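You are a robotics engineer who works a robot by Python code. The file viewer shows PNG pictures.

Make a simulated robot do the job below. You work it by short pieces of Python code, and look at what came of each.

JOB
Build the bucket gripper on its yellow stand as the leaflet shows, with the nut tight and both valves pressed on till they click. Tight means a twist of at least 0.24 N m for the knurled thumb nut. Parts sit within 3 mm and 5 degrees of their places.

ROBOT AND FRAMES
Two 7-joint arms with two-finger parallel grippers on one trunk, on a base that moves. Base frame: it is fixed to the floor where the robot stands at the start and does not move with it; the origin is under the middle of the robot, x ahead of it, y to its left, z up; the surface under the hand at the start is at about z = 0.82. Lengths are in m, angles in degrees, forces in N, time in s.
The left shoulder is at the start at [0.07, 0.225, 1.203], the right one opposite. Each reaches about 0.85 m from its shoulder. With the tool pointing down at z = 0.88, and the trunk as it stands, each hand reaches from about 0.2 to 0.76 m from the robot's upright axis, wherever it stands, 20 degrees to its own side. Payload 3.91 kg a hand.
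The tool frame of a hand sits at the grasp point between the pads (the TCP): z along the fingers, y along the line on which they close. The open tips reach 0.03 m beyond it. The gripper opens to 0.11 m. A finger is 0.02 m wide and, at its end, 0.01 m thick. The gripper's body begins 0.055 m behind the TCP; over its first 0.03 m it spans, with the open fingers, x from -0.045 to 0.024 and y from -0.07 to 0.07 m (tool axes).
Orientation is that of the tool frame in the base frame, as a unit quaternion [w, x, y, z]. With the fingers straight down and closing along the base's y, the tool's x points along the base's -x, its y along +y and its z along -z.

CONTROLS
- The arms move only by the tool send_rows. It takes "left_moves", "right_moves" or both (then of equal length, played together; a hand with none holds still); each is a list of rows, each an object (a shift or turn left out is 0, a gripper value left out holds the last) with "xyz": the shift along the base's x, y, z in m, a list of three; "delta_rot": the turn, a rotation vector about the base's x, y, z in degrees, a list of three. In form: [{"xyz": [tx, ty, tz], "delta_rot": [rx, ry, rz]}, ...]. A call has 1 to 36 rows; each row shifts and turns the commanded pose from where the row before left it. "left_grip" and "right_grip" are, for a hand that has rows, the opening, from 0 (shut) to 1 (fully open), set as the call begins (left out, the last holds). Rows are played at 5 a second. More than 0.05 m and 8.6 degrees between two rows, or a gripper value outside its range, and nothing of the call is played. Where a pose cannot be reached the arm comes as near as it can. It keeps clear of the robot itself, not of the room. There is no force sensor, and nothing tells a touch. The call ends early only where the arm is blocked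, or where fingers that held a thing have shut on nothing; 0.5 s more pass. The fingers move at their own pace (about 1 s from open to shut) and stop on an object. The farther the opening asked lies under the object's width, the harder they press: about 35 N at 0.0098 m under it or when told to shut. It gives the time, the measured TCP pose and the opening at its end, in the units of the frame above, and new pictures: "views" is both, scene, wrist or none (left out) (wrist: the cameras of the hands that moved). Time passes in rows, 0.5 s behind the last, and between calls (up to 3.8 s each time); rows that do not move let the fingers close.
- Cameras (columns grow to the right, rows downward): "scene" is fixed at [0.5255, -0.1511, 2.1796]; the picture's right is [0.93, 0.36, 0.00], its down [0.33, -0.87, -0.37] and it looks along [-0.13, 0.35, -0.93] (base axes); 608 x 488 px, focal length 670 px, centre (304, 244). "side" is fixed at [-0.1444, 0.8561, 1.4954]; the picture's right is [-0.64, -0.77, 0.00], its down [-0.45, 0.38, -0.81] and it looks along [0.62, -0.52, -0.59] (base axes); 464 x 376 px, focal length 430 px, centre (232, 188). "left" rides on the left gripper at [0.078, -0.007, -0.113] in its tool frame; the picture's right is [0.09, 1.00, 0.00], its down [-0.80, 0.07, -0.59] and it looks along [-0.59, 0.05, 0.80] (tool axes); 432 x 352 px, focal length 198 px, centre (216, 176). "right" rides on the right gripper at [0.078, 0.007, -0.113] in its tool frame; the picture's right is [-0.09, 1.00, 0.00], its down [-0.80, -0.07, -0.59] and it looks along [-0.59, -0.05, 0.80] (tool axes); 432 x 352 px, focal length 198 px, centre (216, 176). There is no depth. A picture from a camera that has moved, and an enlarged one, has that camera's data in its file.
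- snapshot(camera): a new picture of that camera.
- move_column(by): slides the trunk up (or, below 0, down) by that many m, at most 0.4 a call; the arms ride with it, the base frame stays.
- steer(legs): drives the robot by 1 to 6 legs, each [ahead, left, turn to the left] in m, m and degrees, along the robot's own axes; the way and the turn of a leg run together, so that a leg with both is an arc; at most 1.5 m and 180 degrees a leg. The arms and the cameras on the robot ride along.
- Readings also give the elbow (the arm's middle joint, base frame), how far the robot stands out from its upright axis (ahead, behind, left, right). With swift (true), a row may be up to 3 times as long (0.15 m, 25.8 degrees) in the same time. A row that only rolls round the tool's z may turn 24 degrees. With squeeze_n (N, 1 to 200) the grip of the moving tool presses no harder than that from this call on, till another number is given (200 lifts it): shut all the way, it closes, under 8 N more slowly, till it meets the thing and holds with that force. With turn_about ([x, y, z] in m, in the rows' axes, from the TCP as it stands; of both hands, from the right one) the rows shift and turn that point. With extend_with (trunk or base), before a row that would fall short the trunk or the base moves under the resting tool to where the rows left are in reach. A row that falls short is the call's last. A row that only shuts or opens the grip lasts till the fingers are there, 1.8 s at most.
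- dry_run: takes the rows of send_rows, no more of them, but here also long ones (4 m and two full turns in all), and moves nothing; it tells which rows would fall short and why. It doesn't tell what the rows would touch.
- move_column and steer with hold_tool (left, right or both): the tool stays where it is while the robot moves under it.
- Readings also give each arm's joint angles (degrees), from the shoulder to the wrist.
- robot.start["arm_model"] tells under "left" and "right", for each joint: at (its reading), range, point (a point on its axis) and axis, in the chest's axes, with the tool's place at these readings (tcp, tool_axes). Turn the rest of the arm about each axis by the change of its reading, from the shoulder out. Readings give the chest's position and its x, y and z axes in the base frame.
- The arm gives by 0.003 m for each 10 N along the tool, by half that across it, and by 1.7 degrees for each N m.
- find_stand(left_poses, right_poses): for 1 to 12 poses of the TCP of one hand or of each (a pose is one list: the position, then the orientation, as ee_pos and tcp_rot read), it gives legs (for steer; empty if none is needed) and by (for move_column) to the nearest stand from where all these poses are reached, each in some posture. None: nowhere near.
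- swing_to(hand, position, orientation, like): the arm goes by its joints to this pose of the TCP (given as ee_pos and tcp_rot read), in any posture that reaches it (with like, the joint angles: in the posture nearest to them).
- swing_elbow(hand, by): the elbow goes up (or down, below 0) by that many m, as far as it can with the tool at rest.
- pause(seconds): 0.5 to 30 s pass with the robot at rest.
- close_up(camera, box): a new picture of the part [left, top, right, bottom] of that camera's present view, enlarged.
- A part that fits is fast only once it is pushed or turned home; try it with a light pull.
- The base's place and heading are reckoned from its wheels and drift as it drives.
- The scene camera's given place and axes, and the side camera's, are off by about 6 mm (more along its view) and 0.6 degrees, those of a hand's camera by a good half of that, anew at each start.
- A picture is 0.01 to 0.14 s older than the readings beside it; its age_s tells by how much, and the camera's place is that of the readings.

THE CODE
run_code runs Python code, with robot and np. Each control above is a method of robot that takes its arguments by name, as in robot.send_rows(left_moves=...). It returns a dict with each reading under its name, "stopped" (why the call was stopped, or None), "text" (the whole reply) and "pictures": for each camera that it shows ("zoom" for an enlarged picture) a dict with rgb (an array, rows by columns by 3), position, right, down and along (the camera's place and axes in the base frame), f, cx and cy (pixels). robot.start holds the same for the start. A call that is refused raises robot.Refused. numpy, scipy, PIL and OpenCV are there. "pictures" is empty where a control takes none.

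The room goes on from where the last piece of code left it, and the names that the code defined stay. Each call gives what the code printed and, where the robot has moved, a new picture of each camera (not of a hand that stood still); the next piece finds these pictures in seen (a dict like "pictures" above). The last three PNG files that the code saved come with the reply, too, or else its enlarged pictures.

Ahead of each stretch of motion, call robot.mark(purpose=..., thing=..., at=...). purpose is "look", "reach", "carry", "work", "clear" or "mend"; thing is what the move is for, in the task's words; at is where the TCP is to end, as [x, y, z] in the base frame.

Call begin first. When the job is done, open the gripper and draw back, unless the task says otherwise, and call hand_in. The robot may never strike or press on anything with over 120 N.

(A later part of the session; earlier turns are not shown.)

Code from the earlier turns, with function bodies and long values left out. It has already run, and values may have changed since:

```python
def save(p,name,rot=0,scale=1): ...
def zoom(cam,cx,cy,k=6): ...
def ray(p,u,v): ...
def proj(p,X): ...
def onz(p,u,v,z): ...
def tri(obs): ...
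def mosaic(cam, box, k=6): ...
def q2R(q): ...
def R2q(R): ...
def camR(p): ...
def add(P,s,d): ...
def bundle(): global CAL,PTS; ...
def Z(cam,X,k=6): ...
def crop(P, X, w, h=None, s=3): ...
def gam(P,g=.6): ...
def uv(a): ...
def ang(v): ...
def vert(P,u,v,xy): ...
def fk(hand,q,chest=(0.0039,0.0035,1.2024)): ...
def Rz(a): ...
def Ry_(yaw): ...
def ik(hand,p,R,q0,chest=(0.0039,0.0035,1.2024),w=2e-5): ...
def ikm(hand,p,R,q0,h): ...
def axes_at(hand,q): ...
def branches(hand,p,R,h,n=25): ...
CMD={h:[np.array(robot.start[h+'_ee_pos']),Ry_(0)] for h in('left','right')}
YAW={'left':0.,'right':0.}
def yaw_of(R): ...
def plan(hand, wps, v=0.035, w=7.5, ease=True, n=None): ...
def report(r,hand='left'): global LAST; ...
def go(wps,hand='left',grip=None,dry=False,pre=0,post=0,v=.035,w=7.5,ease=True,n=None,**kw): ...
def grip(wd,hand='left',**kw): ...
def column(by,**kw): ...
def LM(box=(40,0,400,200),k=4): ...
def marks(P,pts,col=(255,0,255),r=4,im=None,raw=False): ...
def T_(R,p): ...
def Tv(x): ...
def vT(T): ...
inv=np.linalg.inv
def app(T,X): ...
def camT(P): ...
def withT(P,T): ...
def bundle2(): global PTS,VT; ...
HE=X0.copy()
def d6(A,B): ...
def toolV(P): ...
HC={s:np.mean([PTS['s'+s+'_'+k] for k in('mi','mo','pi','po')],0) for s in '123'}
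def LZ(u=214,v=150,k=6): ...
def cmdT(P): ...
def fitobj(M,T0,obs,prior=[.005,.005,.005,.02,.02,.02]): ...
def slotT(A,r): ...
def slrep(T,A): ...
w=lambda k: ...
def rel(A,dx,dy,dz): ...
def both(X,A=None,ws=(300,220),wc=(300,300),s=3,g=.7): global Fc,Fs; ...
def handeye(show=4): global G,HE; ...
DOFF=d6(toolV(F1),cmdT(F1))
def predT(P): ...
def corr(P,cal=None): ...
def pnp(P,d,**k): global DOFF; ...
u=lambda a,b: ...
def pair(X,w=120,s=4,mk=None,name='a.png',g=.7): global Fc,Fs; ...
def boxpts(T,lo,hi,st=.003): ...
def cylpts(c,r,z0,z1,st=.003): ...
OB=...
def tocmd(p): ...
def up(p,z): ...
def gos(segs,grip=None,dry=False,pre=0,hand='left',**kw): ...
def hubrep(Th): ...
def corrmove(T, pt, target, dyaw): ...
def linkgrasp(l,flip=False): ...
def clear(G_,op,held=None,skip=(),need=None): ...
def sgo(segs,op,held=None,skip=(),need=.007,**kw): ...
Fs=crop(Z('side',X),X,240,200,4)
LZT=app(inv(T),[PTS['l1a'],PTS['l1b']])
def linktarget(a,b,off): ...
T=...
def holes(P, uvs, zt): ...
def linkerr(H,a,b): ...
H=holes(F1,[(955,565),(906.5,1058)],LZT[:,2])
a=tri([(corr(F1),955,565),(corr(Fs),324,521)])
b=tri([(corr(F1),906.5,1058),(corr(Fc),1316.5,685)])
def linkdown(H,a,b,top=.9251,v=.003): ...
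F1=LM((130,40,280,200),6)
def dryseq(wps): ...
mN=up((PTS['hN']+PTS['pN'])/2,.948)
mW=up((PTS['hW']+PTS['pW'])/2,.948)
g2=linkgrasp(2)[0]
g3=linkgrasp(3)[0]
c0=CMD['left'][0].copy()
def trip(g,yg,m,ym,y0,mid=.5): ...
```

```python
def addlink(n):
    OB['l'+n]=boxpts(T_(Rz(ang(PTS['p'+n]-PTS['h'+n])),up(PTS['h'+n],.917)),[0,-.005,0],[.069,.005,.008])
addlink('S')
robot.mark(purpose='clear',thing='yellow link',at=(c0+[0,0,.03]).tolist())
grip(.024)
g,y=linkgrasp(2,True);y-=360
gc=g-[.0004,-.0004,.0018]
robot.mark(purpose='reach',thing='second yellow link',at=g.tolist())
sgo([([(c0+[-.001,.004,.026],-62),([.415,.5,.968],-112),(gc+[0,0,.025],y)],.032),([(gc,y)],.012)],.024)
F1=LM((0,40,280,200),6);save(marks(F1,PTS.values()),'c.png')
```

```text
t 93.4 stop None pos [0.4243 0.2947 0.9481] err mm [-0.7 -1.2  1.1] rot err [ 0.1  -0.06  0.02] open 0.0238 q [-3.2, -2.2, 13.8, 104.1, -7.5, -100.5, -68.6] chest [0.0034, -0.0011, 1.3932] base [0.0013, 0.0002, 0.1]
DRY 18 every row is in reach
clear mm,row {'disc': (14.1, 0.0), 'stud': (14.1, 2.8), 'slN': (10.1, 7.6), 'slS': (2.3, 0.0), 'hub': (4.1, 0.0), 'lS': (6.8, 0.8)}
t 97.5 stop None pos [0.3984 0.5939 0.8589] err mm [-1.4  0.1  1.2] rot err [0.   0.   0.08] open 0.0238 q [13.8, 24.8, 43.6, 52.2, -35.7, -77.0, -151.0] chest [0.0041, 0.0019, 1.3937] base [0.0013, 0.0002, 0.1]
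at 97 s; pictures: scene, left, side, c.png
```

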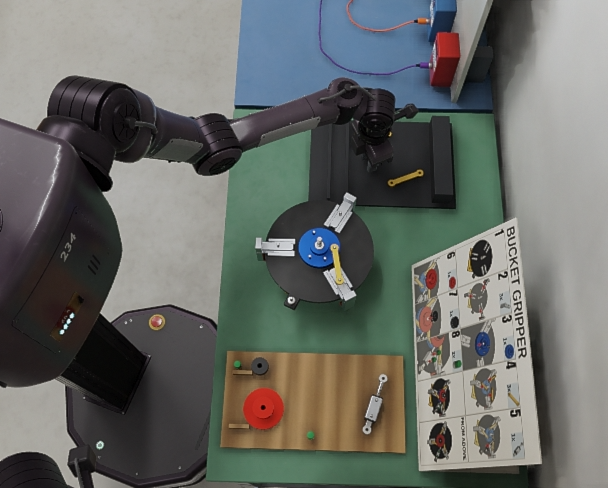

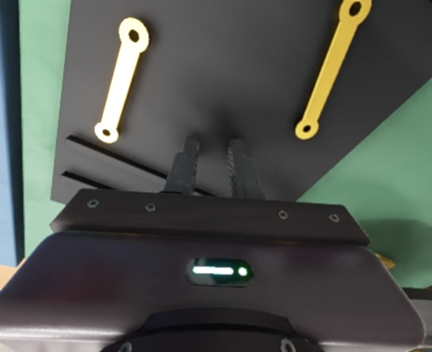

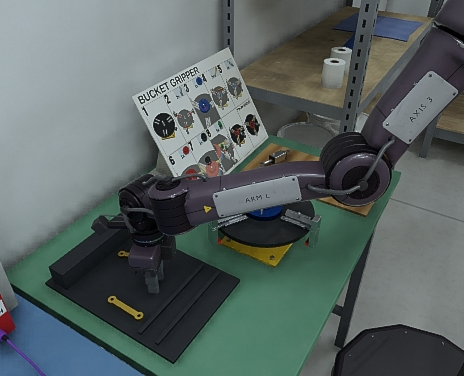

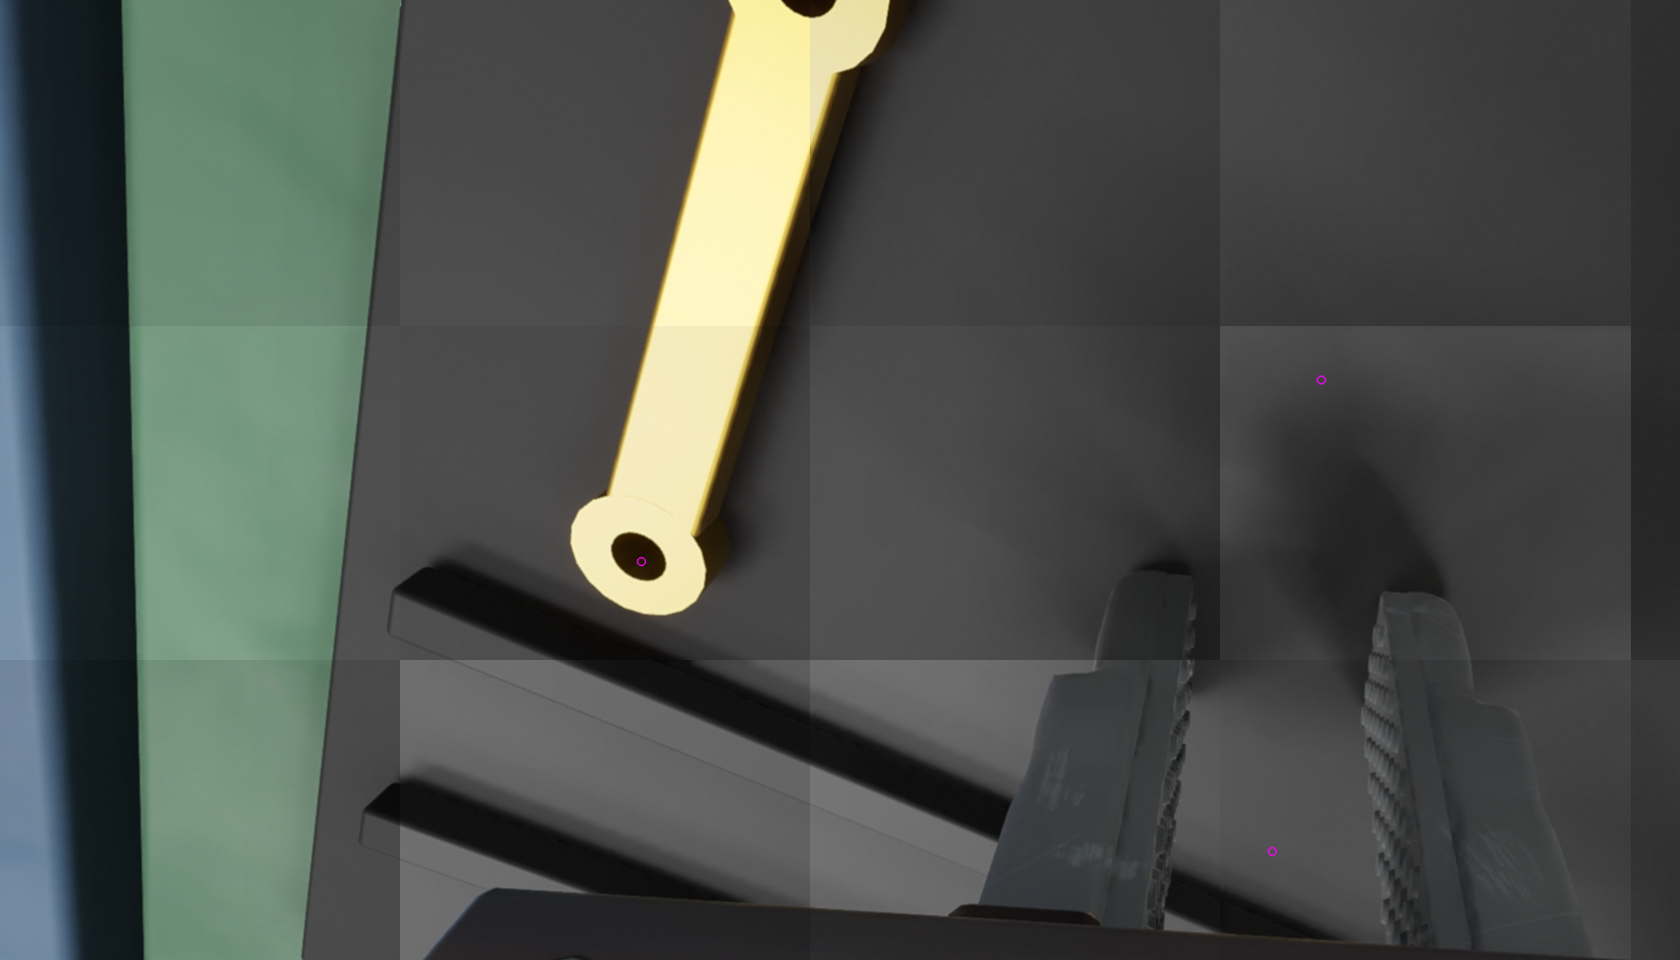

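```python
F1=LM((80,0,400,160),5);save(marks(F1,PTS.values()),'c.png')
def SM_(box,k=4):
    P=mosaic('scene',box,k);P['cam']='scene';P['view']='scene';return P
Fc=SM_([345,110,465,215],6);save(marks(Fc,PTS.values()),'a.png',0,1.5)
Fd=SM_([215,185,415,460],5);save(marks(Fd,[v for k,v in PTS.items() if '_' not in k]),'b.png')
```

```text
at 97 s; pictures: c.png, a.png, b.png
```

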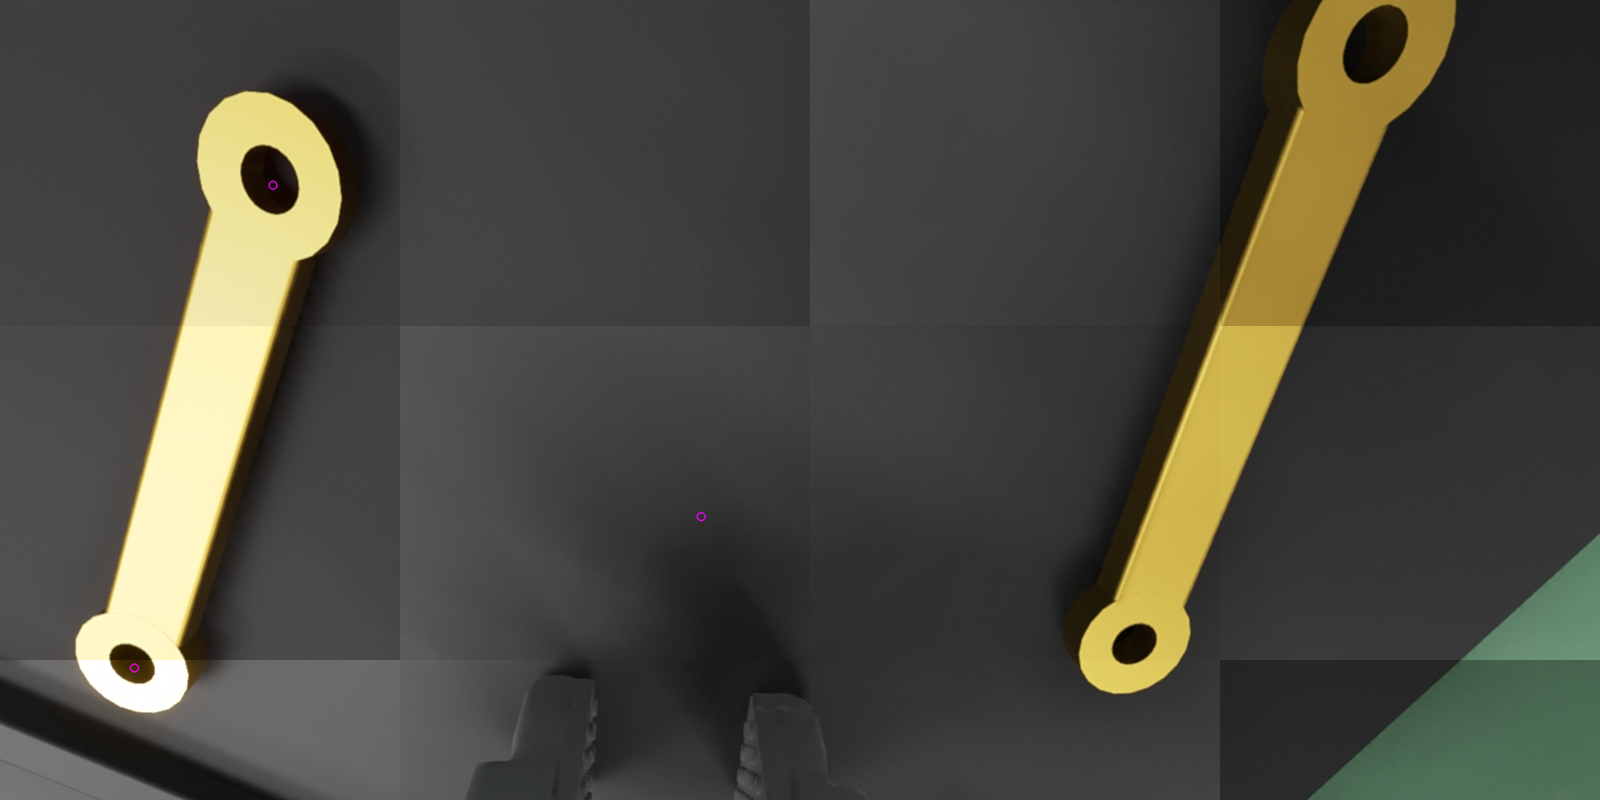

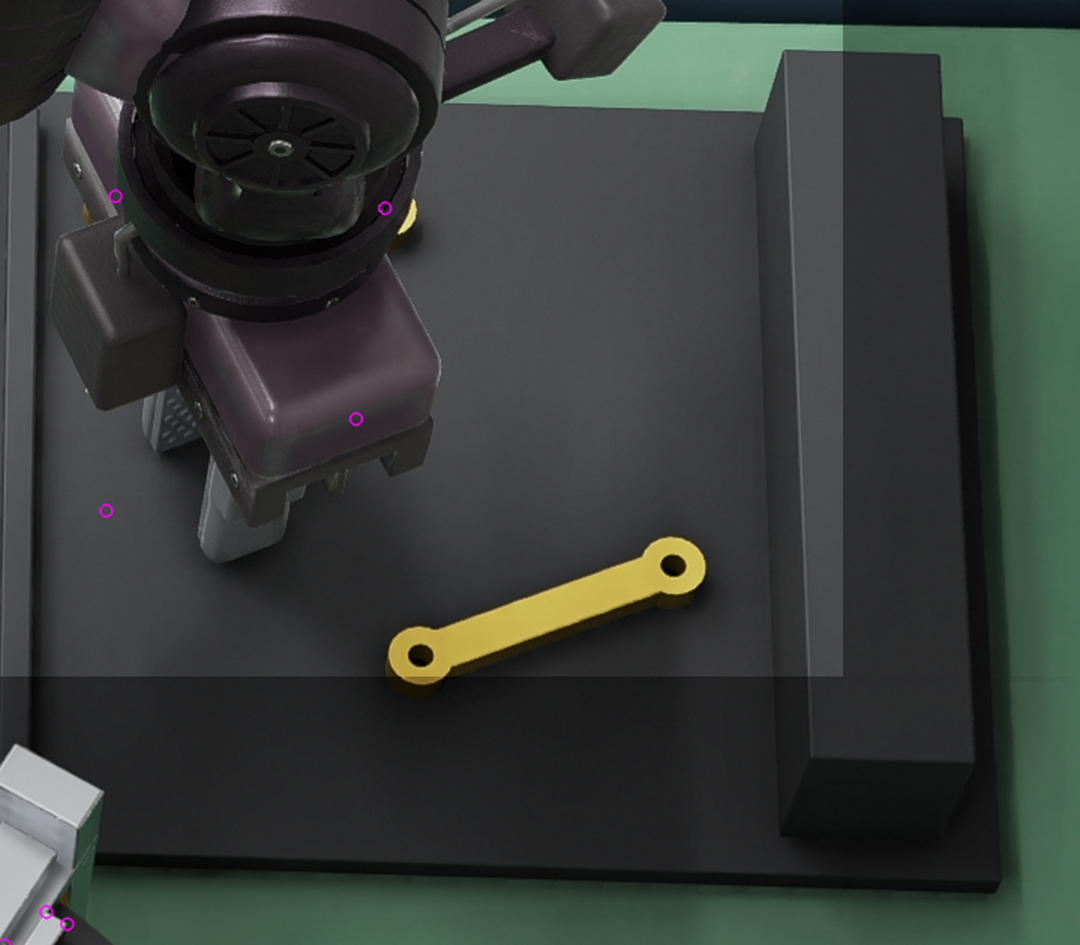

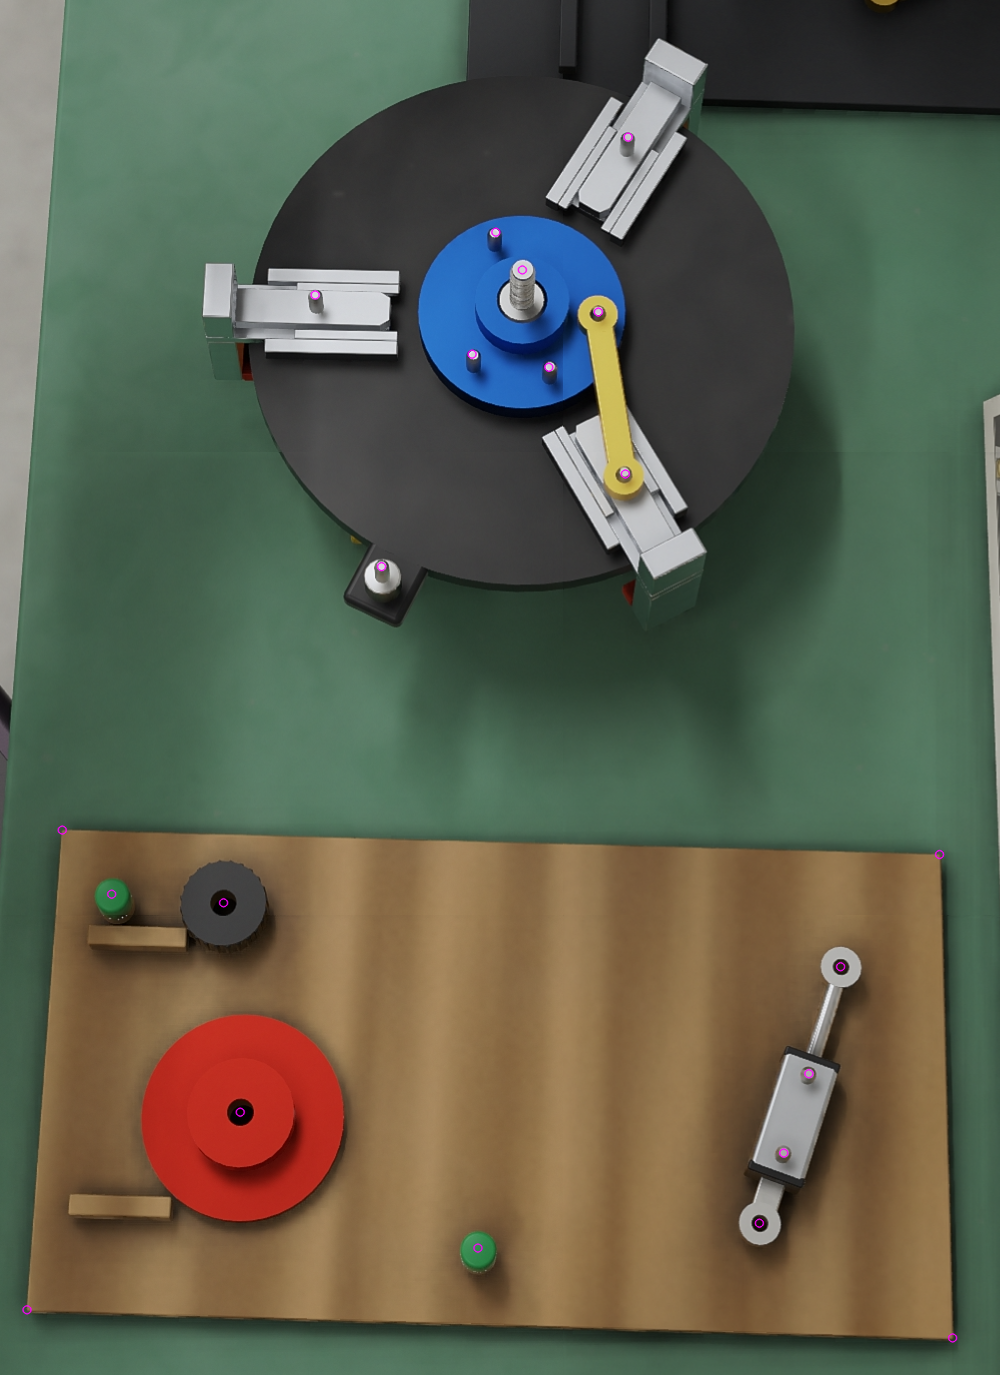

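```python
zl=PTS['l3a'][2]
PTS['l2a']=onz(corr(Fc),421/1.5,655/1.5,zl);PTS['l2b']=onz(corr(Fc),673/1.5,565.5/1.5,zl)
print(PTS['l2a'],PTS['l2b'],np.linalg.norm(PTS['l2a']-PTS['l2b']))
T=pnp(F1,dict(l3b=(270,180),l3a=(132,664),l2b=(1375,45),l2a=(1134.5,644)))
OB['block']=boxpts(T_(Rz(18.05),up(HC['1'],0)),[.025,-.035,.828],[.069,.175,.8735])
g,y=linkgrasp(2,True);y-=360;c0=CMD['left'][0].copy()
robot.mark(purpose='mend',thing='second yellow link',at=g.tolist())
sgo([([(c0+[.012,-.003,.022],YAW['left']),(tocmd(g)+[-.002,0,.021],y-DOFF[5])],.025),([(tocmd(g),y-DOFF[5])],.012)],.024)
F1=LM((0,40,280,200),6);save(marks(F1,PTS.values()),'c.png')
```

```text
[0.464  0.5612 0.8364] [0.5157 0.6068 0.8364] 0.06883885824687282
pnp res [-0.2 -0.3  0.1  0.5  0.2  0.5 -0.1 -0.7]
tool [0.3994 0.5937 0.8605] vis-cmd [-0.41 -0.15  2.8   0.07 -0.01  0.09] vis-camread [ 1.57 -0.98 -0.3   0.07 -0.06  0.02] vis-read [ 1.02 -0.21  1.6   0.07 -0.01  0.01]
DRY 10 every row is in reach
clear mm,row {}
t 99.9 stop None pos [0.4869 0.5827 0.8584] err mm [-0.4  1.2  1.7] rot err [-0.04  0.11  0.18] open 0.0238 q [33.6, 31.1, 25.5, 25.9, -23.9, -68.0, -154.8] chest [0.0043, 0.0015, 1.3937] base [0.0013, 0.0002, 0.1]
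at 100 s; pictures: scene, left, side, c.png
```

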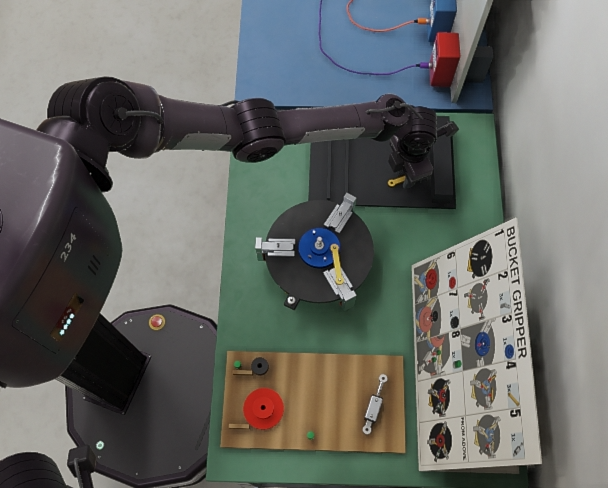

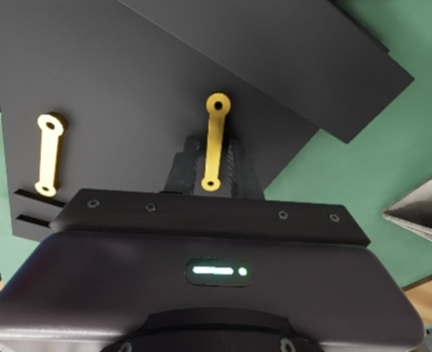

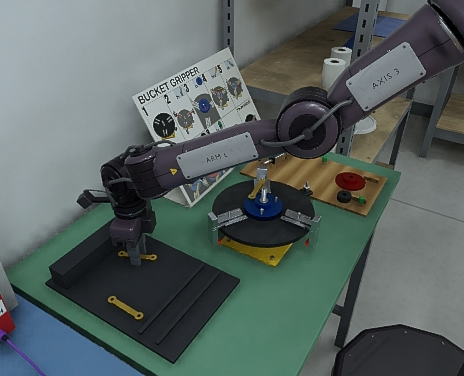

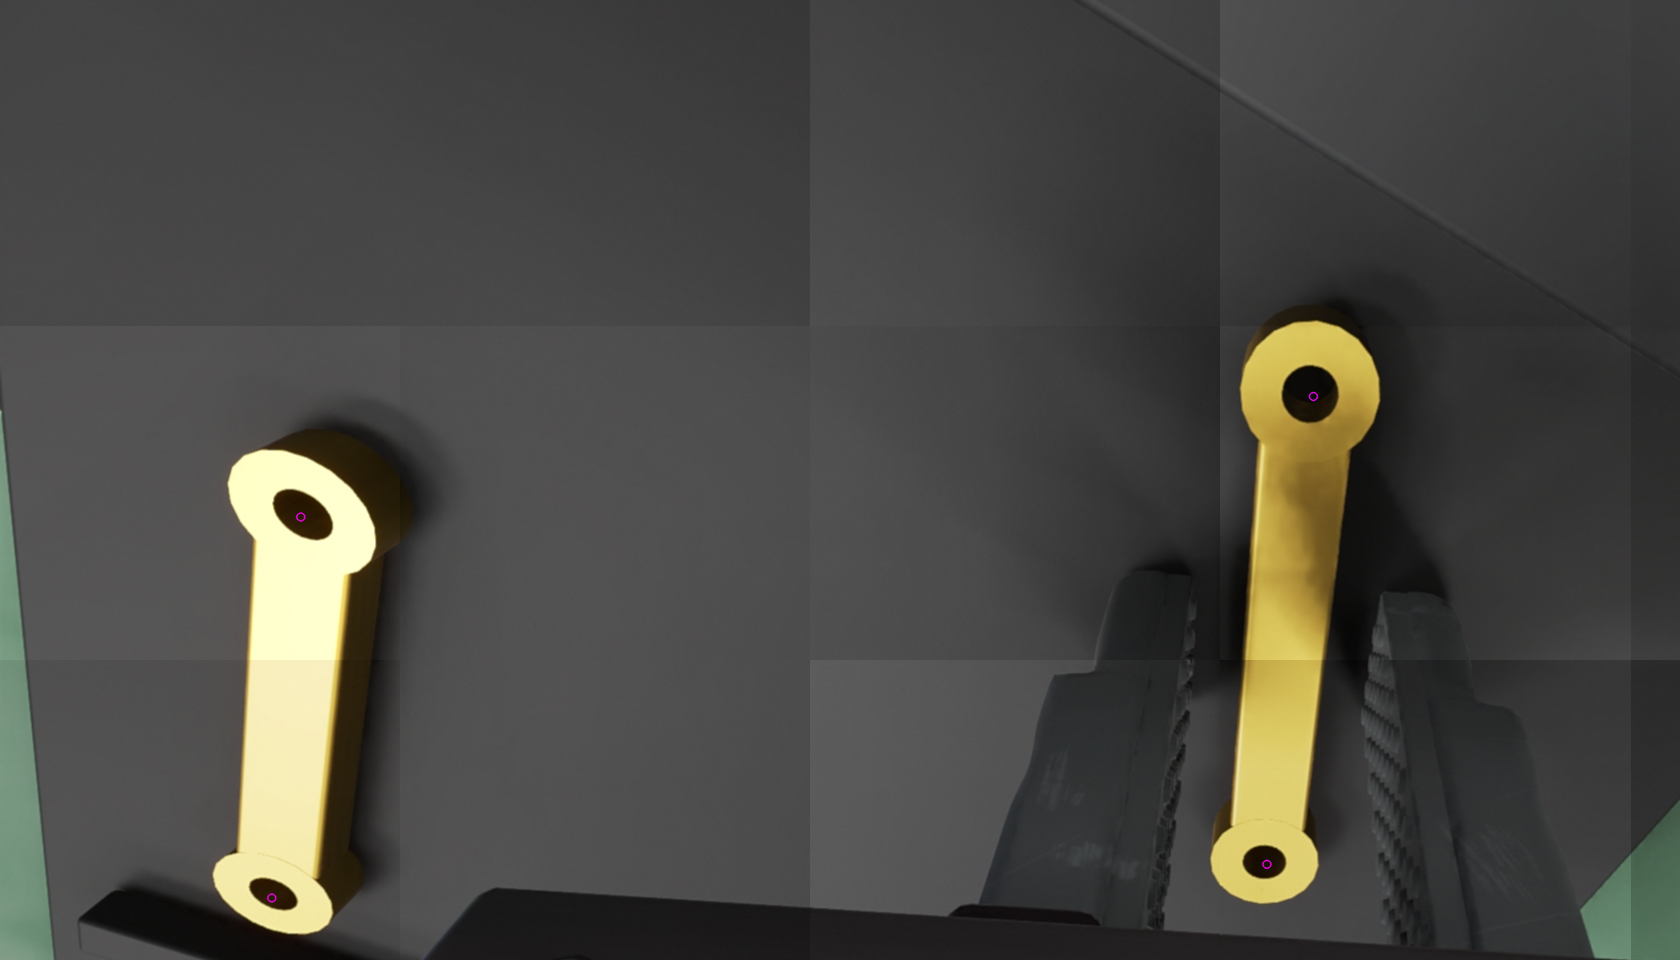

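```python
T=pnp(F1,dict(l2b=(1310,394),l2a=(1264,862),l3b=(303,514.5),l3a=(273,894.5)))
LZT=app(inv(T),[PTS['l2b'],PTS['l2a']]);print(LZT)
robot.mark(purpose='reach',thing='second yellow link',at=g.tolist())
grip(0)
t,y=linktarget('pN','hN',LZT[:,0].mean())
c0=CMD['left'][0].copy()
heldL=boxpts(np.eye(4),[LZT[1,0]-.008,-.008,.023],[LZT[0,0]+.008,.008,.031])
robot.mark(purpose='carry',thing='second yellow link',at=up(t,.948).tolist())
sgo([([(c0+[-.012,-.012,.05],YAW['left']),([.44,.51,.975],-132),(tocmd(t)+[.008,.016,.013],y-1),(tocmd(t),y)],.028)],.01,heldL,need=.005)
PTS.pop('l2a');PTS.pop('l2b')
F1=LM((80,0,340,200),6);save(marks(F1,PTS.values()),'c.png')
pair(up((PTS['hN']+PTS['pN'])/2,.932),280,3,mk=[PTS['hN'],PTS['pN']])
```

```text
pnp res [-0.   0.6  0.5 -0.6 -0.4 -0.1  0.2  0. ]
tool [0.4881 0.5823 0.8597] vis-cmd [0.86 0.81 3.01 0.08 0.05 0.12] vis-camread [ 0.8  -0.68  2.3   0.12 -0.17 -0.05] vis-read [ 1.22 -0.38  1.31  0.12 -0.05 -0.06]
[[ 0.0368 -0.0001  0.0234]
 [-0.032  -0.0001  0.0233]]
t 100.9 stop None pos [0.4872 0.5814 0.8593] err mm [-0.1 -0.1  2.6] rot err [0.   0.   0.18] open 0.0098 q [33.4, 31.0, 25.6, 26.4, -24.1, -68.2, -154.5] chest [0.0045, 0.0015, 1.3937] base [0.0013, 0.0002, 0.1]
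DRY 13 every row is in reach
clear mm,row {'disc': (28.1, 13.8), 'stud': (12.5, 13.8), 'slN': (3.7, 13.8), 'hub': (3.9, 13.8), 'block': (10.7, 0.0)}
t 104.3 stop None pos [0.368  0.3799 0.9628] err mm [-2.   0.6  1.3] rot err [ 0.16 -0.04 -0.29] open 0.0098 q [-1.3, -10.4, 39.1, 109.7, -31.7, -103.9, -131.2] chest [0.0027, -0.0006, 1.3934] base [0.0013, 0.0002, 0.1]
at 104 s; pictures: scene, left, side, c.png, a.png
```

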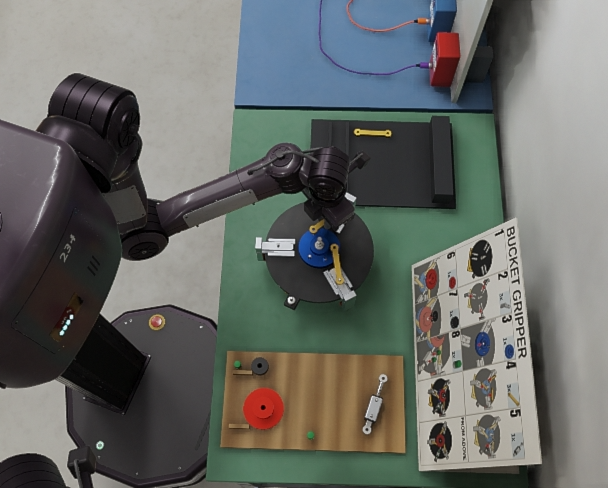

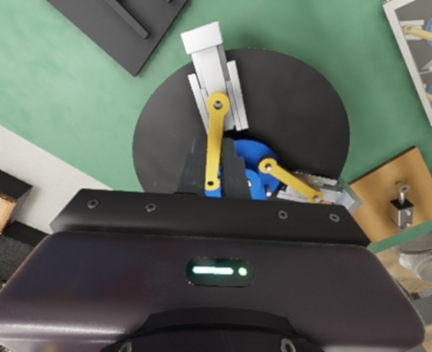

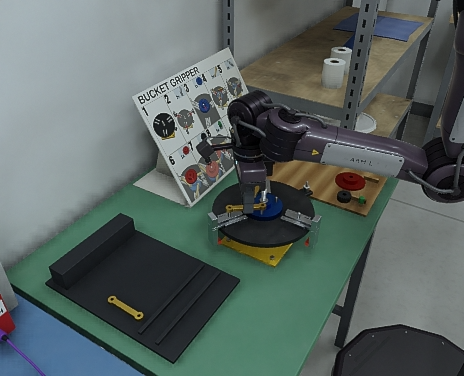

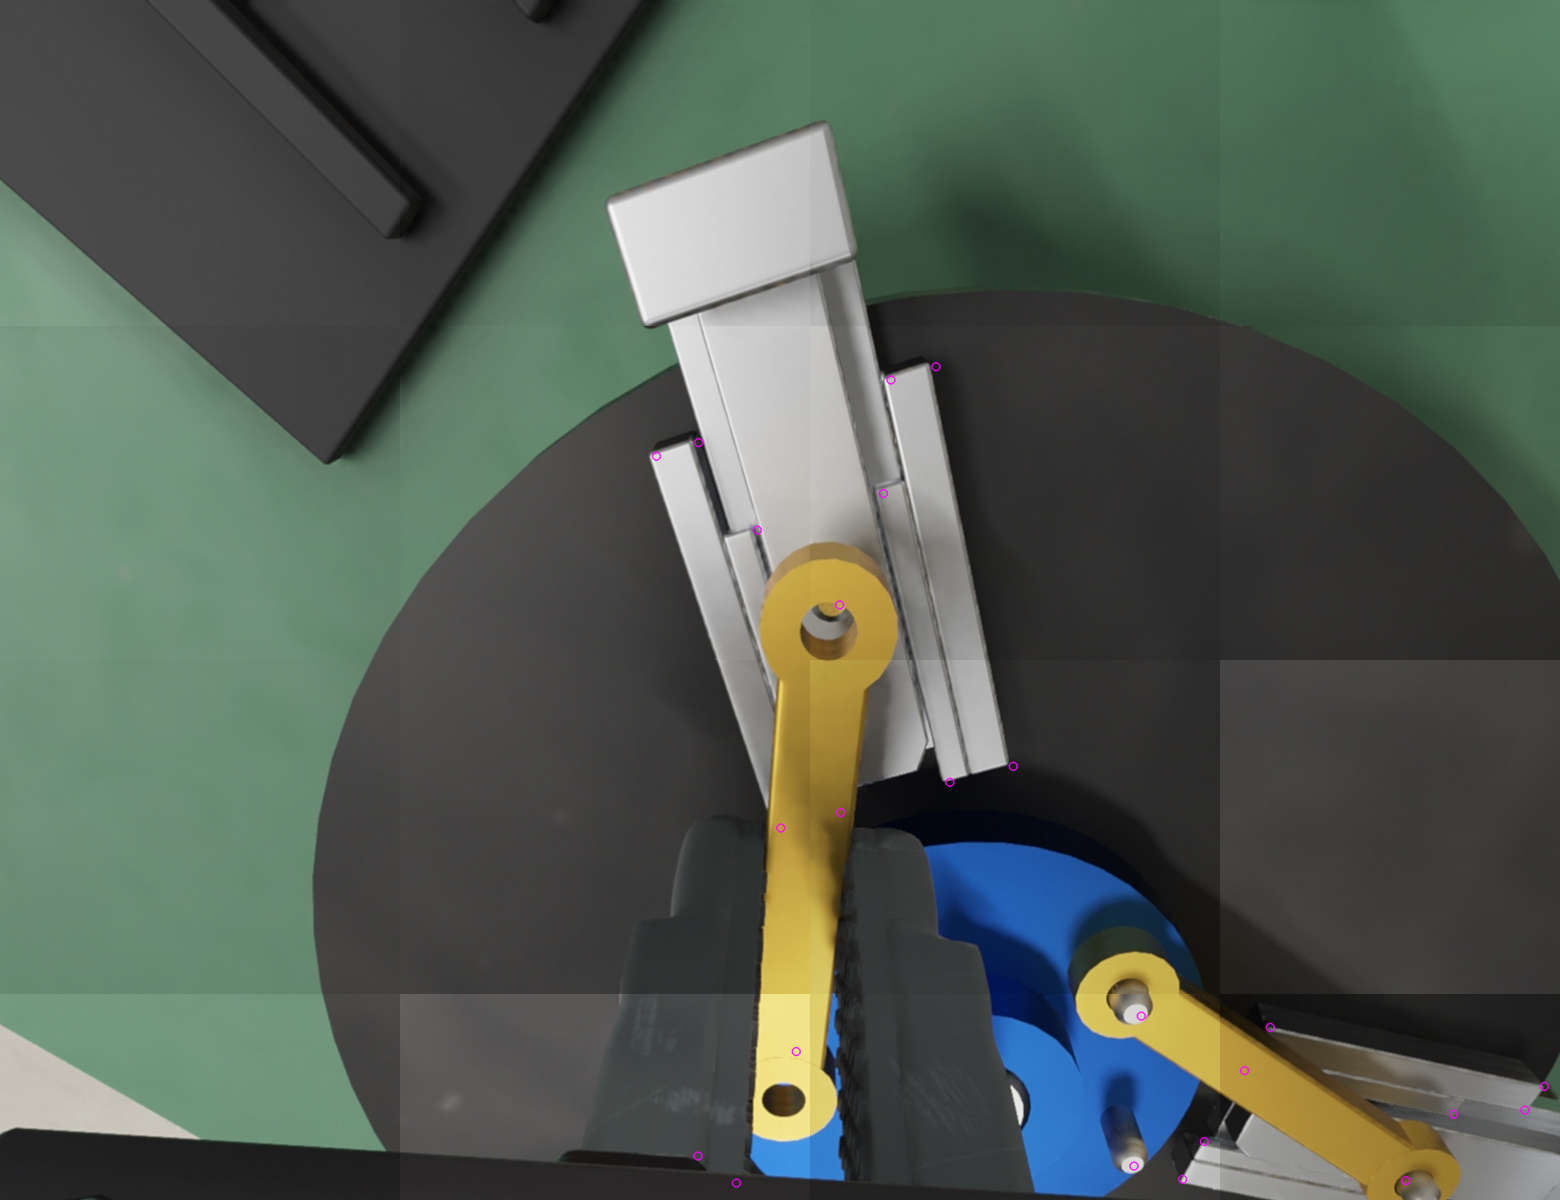

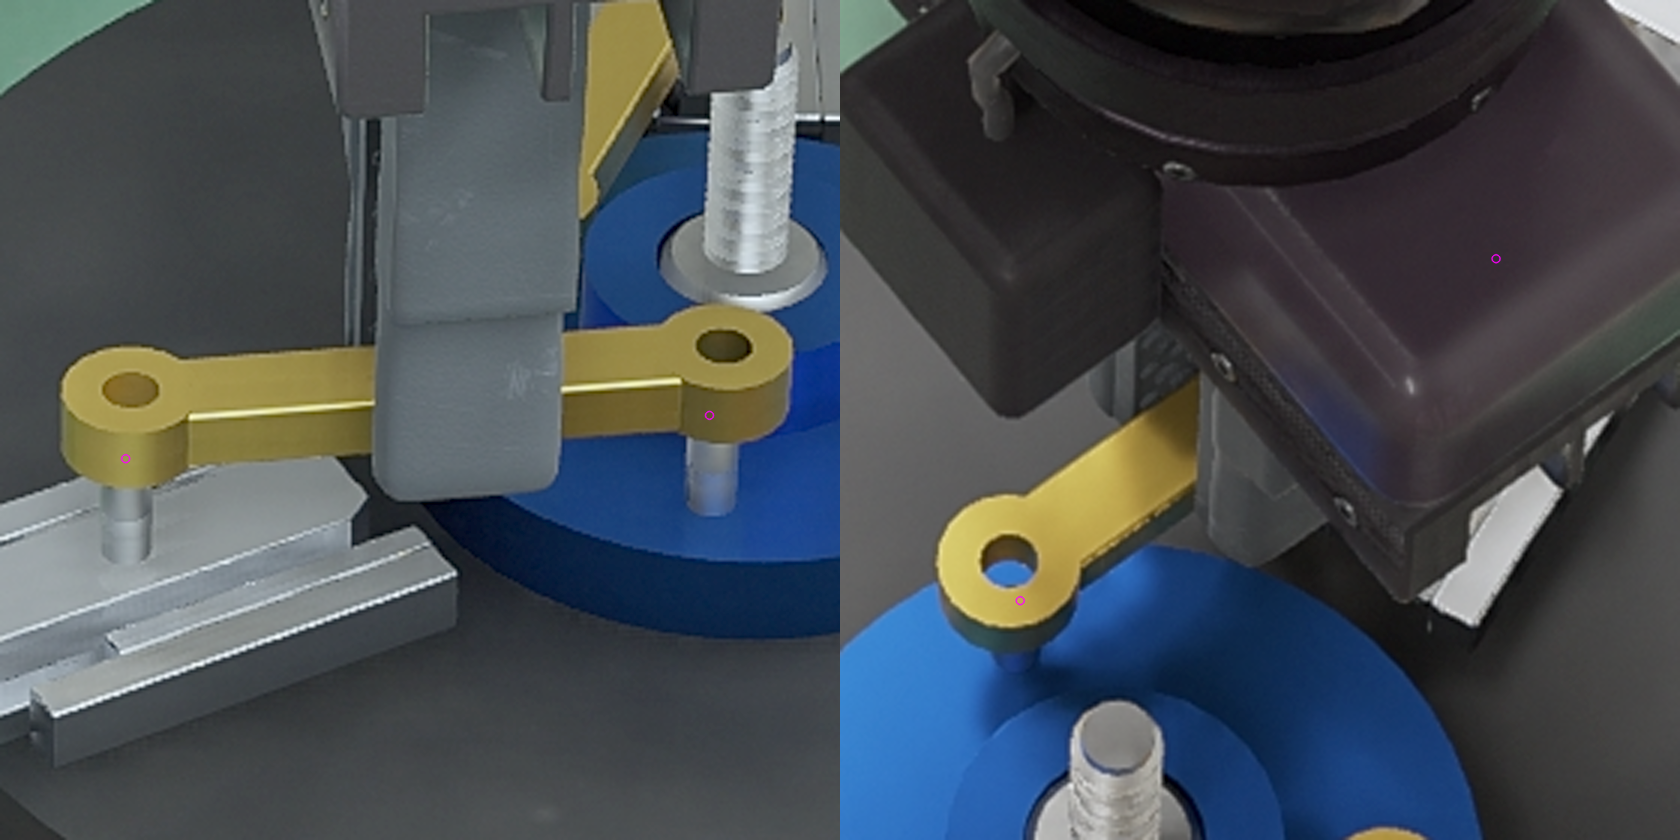

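```python
T=pnp(F1,dict(Na_oo=(649,456),Na_oi=(692,442),Nb_oi=(884,379),Nb_oo=(930,365),Nb_io=(1009,765),Nb_li=(944,782),Sa_io=(1183,1179),Sb_io=(1269,1026),Sb_oo=(1545,1085)))
a=tri([(corr(F1),829,631),(corr(Fs),130.5,390)]);b=tri([(corr(F1),783.5,1099.5),(corr(Fs),724,346),(corr(Fc),1009,560)]);print(a[1],b[1]);linkerr([a[0],b[0]],'pN','hN')
for k,q in(('hS',(1135,1014)),('hC',(1132,1165))): print(k,(onz(corr(F1),*q,PTS[k][2])-PTS[k])*1000)
print(proj(corr(Fs),[PTS['pN']-[0,0,.0125],PTS['hN']-[0,0,.0125]]),'seen 126,549 and 710,502')
```

```text
pnp res [ 0.6  0.  -0.4  0.2  0.1 -0.6 -0.8 -0.1  0.4  0.5  1.7 -0.3 -1.1  0.  -0.   0.5 -0.3 -0.2]
tool [0.3699 0.3799 0.9643] vis-cmd [-0.08  0.68  2.76  0.17  0.03 -0.44] vis-camread [ 2.48 -0.37 -1.04 -0.04 -0.12 -0.06] vis-read [ 1.91  0.03  1.45  0.02  0.07 -0.15]
[np.float64(0.0001493729394402903), np.float64(0.0001493729394403358)] [np.float64(0.00012095252466601875), np.float64(7.893216475337786e-05), np.float64(9.78469866000626e-05)]
near [ 0.33 -0.65 10.53] far [ 0.93 -1.14 10.99] len 0.0691 dyaw -0.4
hS [-0.4311  0.5568  0.    ]
hC [-0.0083  0.2582  0.    ]
[[125.7191 542.348 ]
 [704.845  498.6751]] seen 126,549 and 710,502
at 104 s; pictures: none, as the robot has not moved
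```

```python
PTS['hN']=PTS['hN']+.00055*uv(-135)
linkdown([a[0],b[0]],'pN','hN')
F1=LM((150,60,300,200),6);save(marks(F1,[PTS[k] for k in('hN','pN','hS','hC')]),'c.png')
pair(up((PTS['hN']+PTS['pN'])/2,.925),280,2,mk=[PTS['hN'],PTS['pN']])
```

```text
t 106.1 stop None pos [0.3701 0.3789 0.9478] err mm [-0.8 -0.2  1.5] rot err [ 0.2   0.11 -0.03] open 0.0098 q [-2.2, -9.2, 38.1, 107.3, -31.6, -101.3, -129.5] chest [0.0025, -0.0009, 1.3934] base [0.0013, 0.0002, 0.1]
at 106 s; pictures: scene, left, side, c.png, a.png
```

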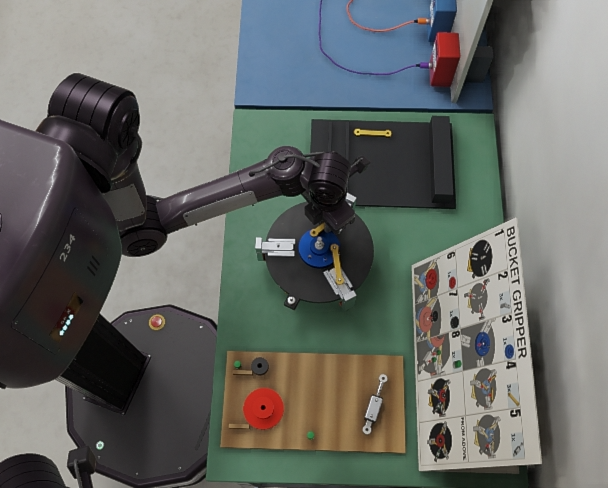

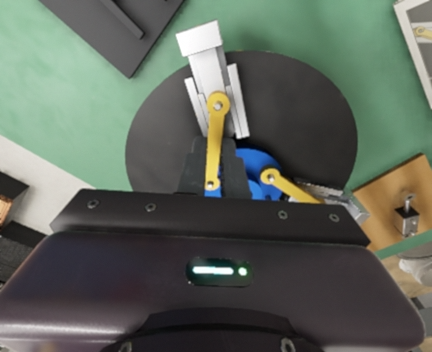

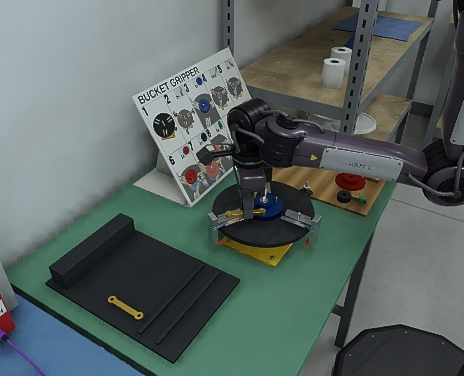

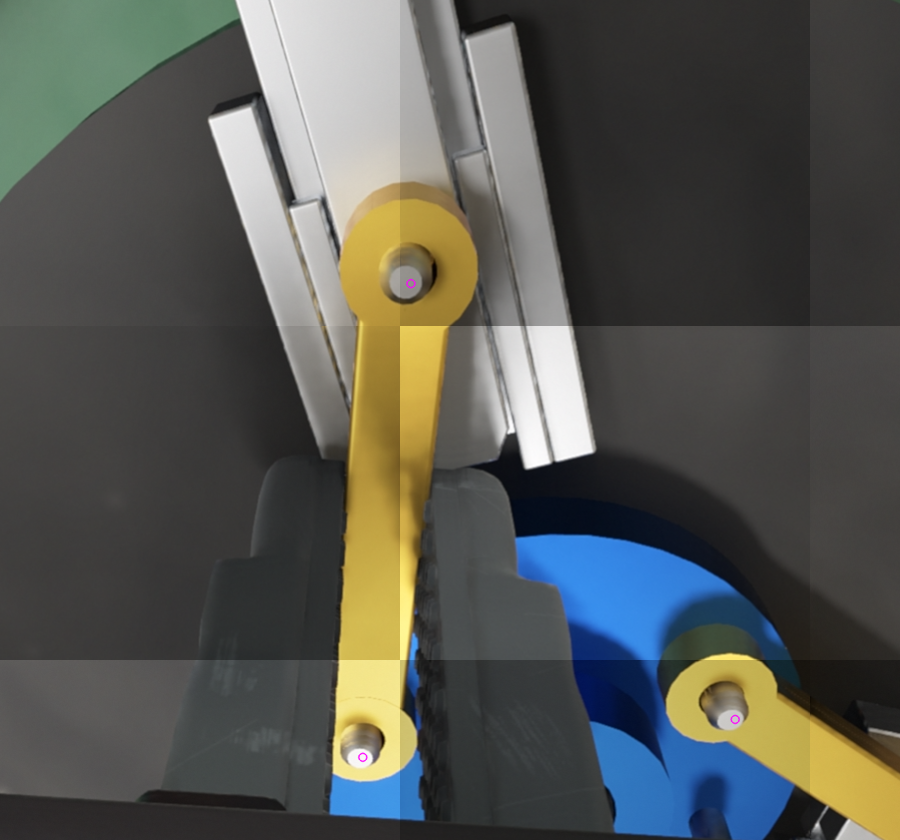

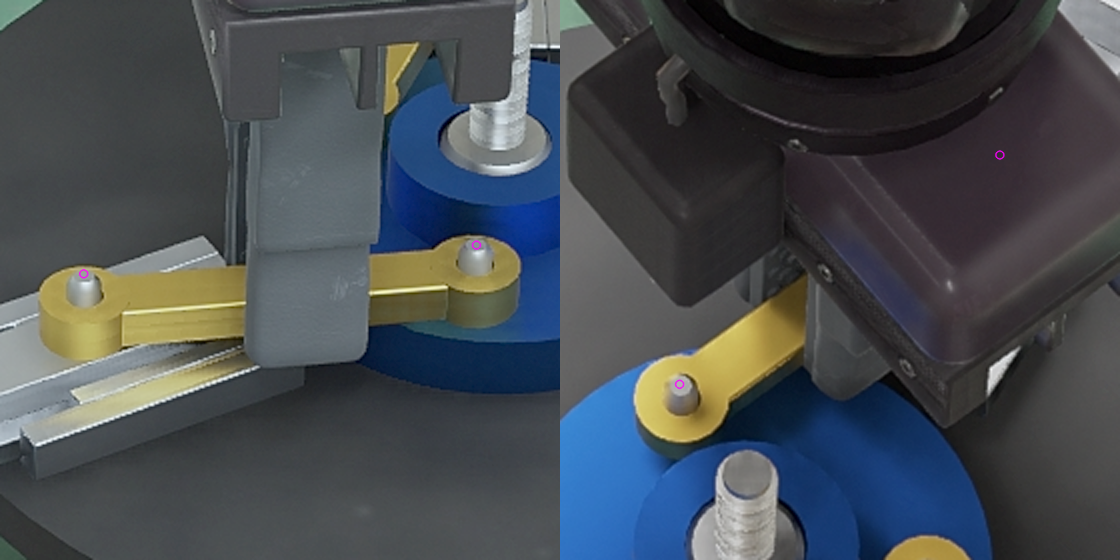

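```python
addlink('N');c0=CMD['left'][0].copy()
robot.mark(purpose='clear',thing='second yellow link',at=(c0+[0,0,.03]).tolist())
grip(.024)
g,y=linkgrasp(3,True);y-=360
robot.mark(purpose='reach',thing='third yellow link',at=g.tolist())
sgo([([(c0+[0,.003,.026],YAW['left']),([.368,.49,.97],-138),(tocmd(g)+[0,-.002,.022],y)],.032)],.024)
F1=LM((130,40,300,200),6);save(marks(F1,PTS.values()),'c.png')
X=up((PTS['hW']+PTS['pW'])/2,.93)+[.015,0,0];Fc=crop(Z('scene',X),X,400,160,4);save(marks(Fc,[PTS[k] for k in('hW','pW','hC')]),'a.png')
```

```text
t 106.8 stop None pos [0.3698 0.379  0.9473] err mm [-1.1 -0.1  1. ] rot err [ 0.04  0.16 -0.03] open 0.0239 q [-2.2, -9.2, 38.1, 107.2, -31.6, -101.3, -129.5] chest [0.0025, -0.0008, 1.3934] base [0.0013, 0.0002, 0.1]
DRY 12 every row is in reach
clear mm,row {'disc': (13.6, 0.0), 'stud': (22.6, 0.2), 'slN': (1.9, 0.0), 'hub': (1.9, 0.0), 'lS': (29.8, 0.0), 'lN': (6.8, 0.0)}
t 110.4 stop None pos [0.379  0.6655 0.88  ] err mm [-1.2 -1.   1.3] rot err [0.1  0.13 0.42] open 0.0236 q [21.1, 43.2, 32.8, 29.2, -50.8, -63.8, -164.1] chest [0.0033, 0.0014, 1.3937] base [0.0013, 0.0002, 0.1]
at 110 s; pictures: scene, left, side, c.png, a.png
```

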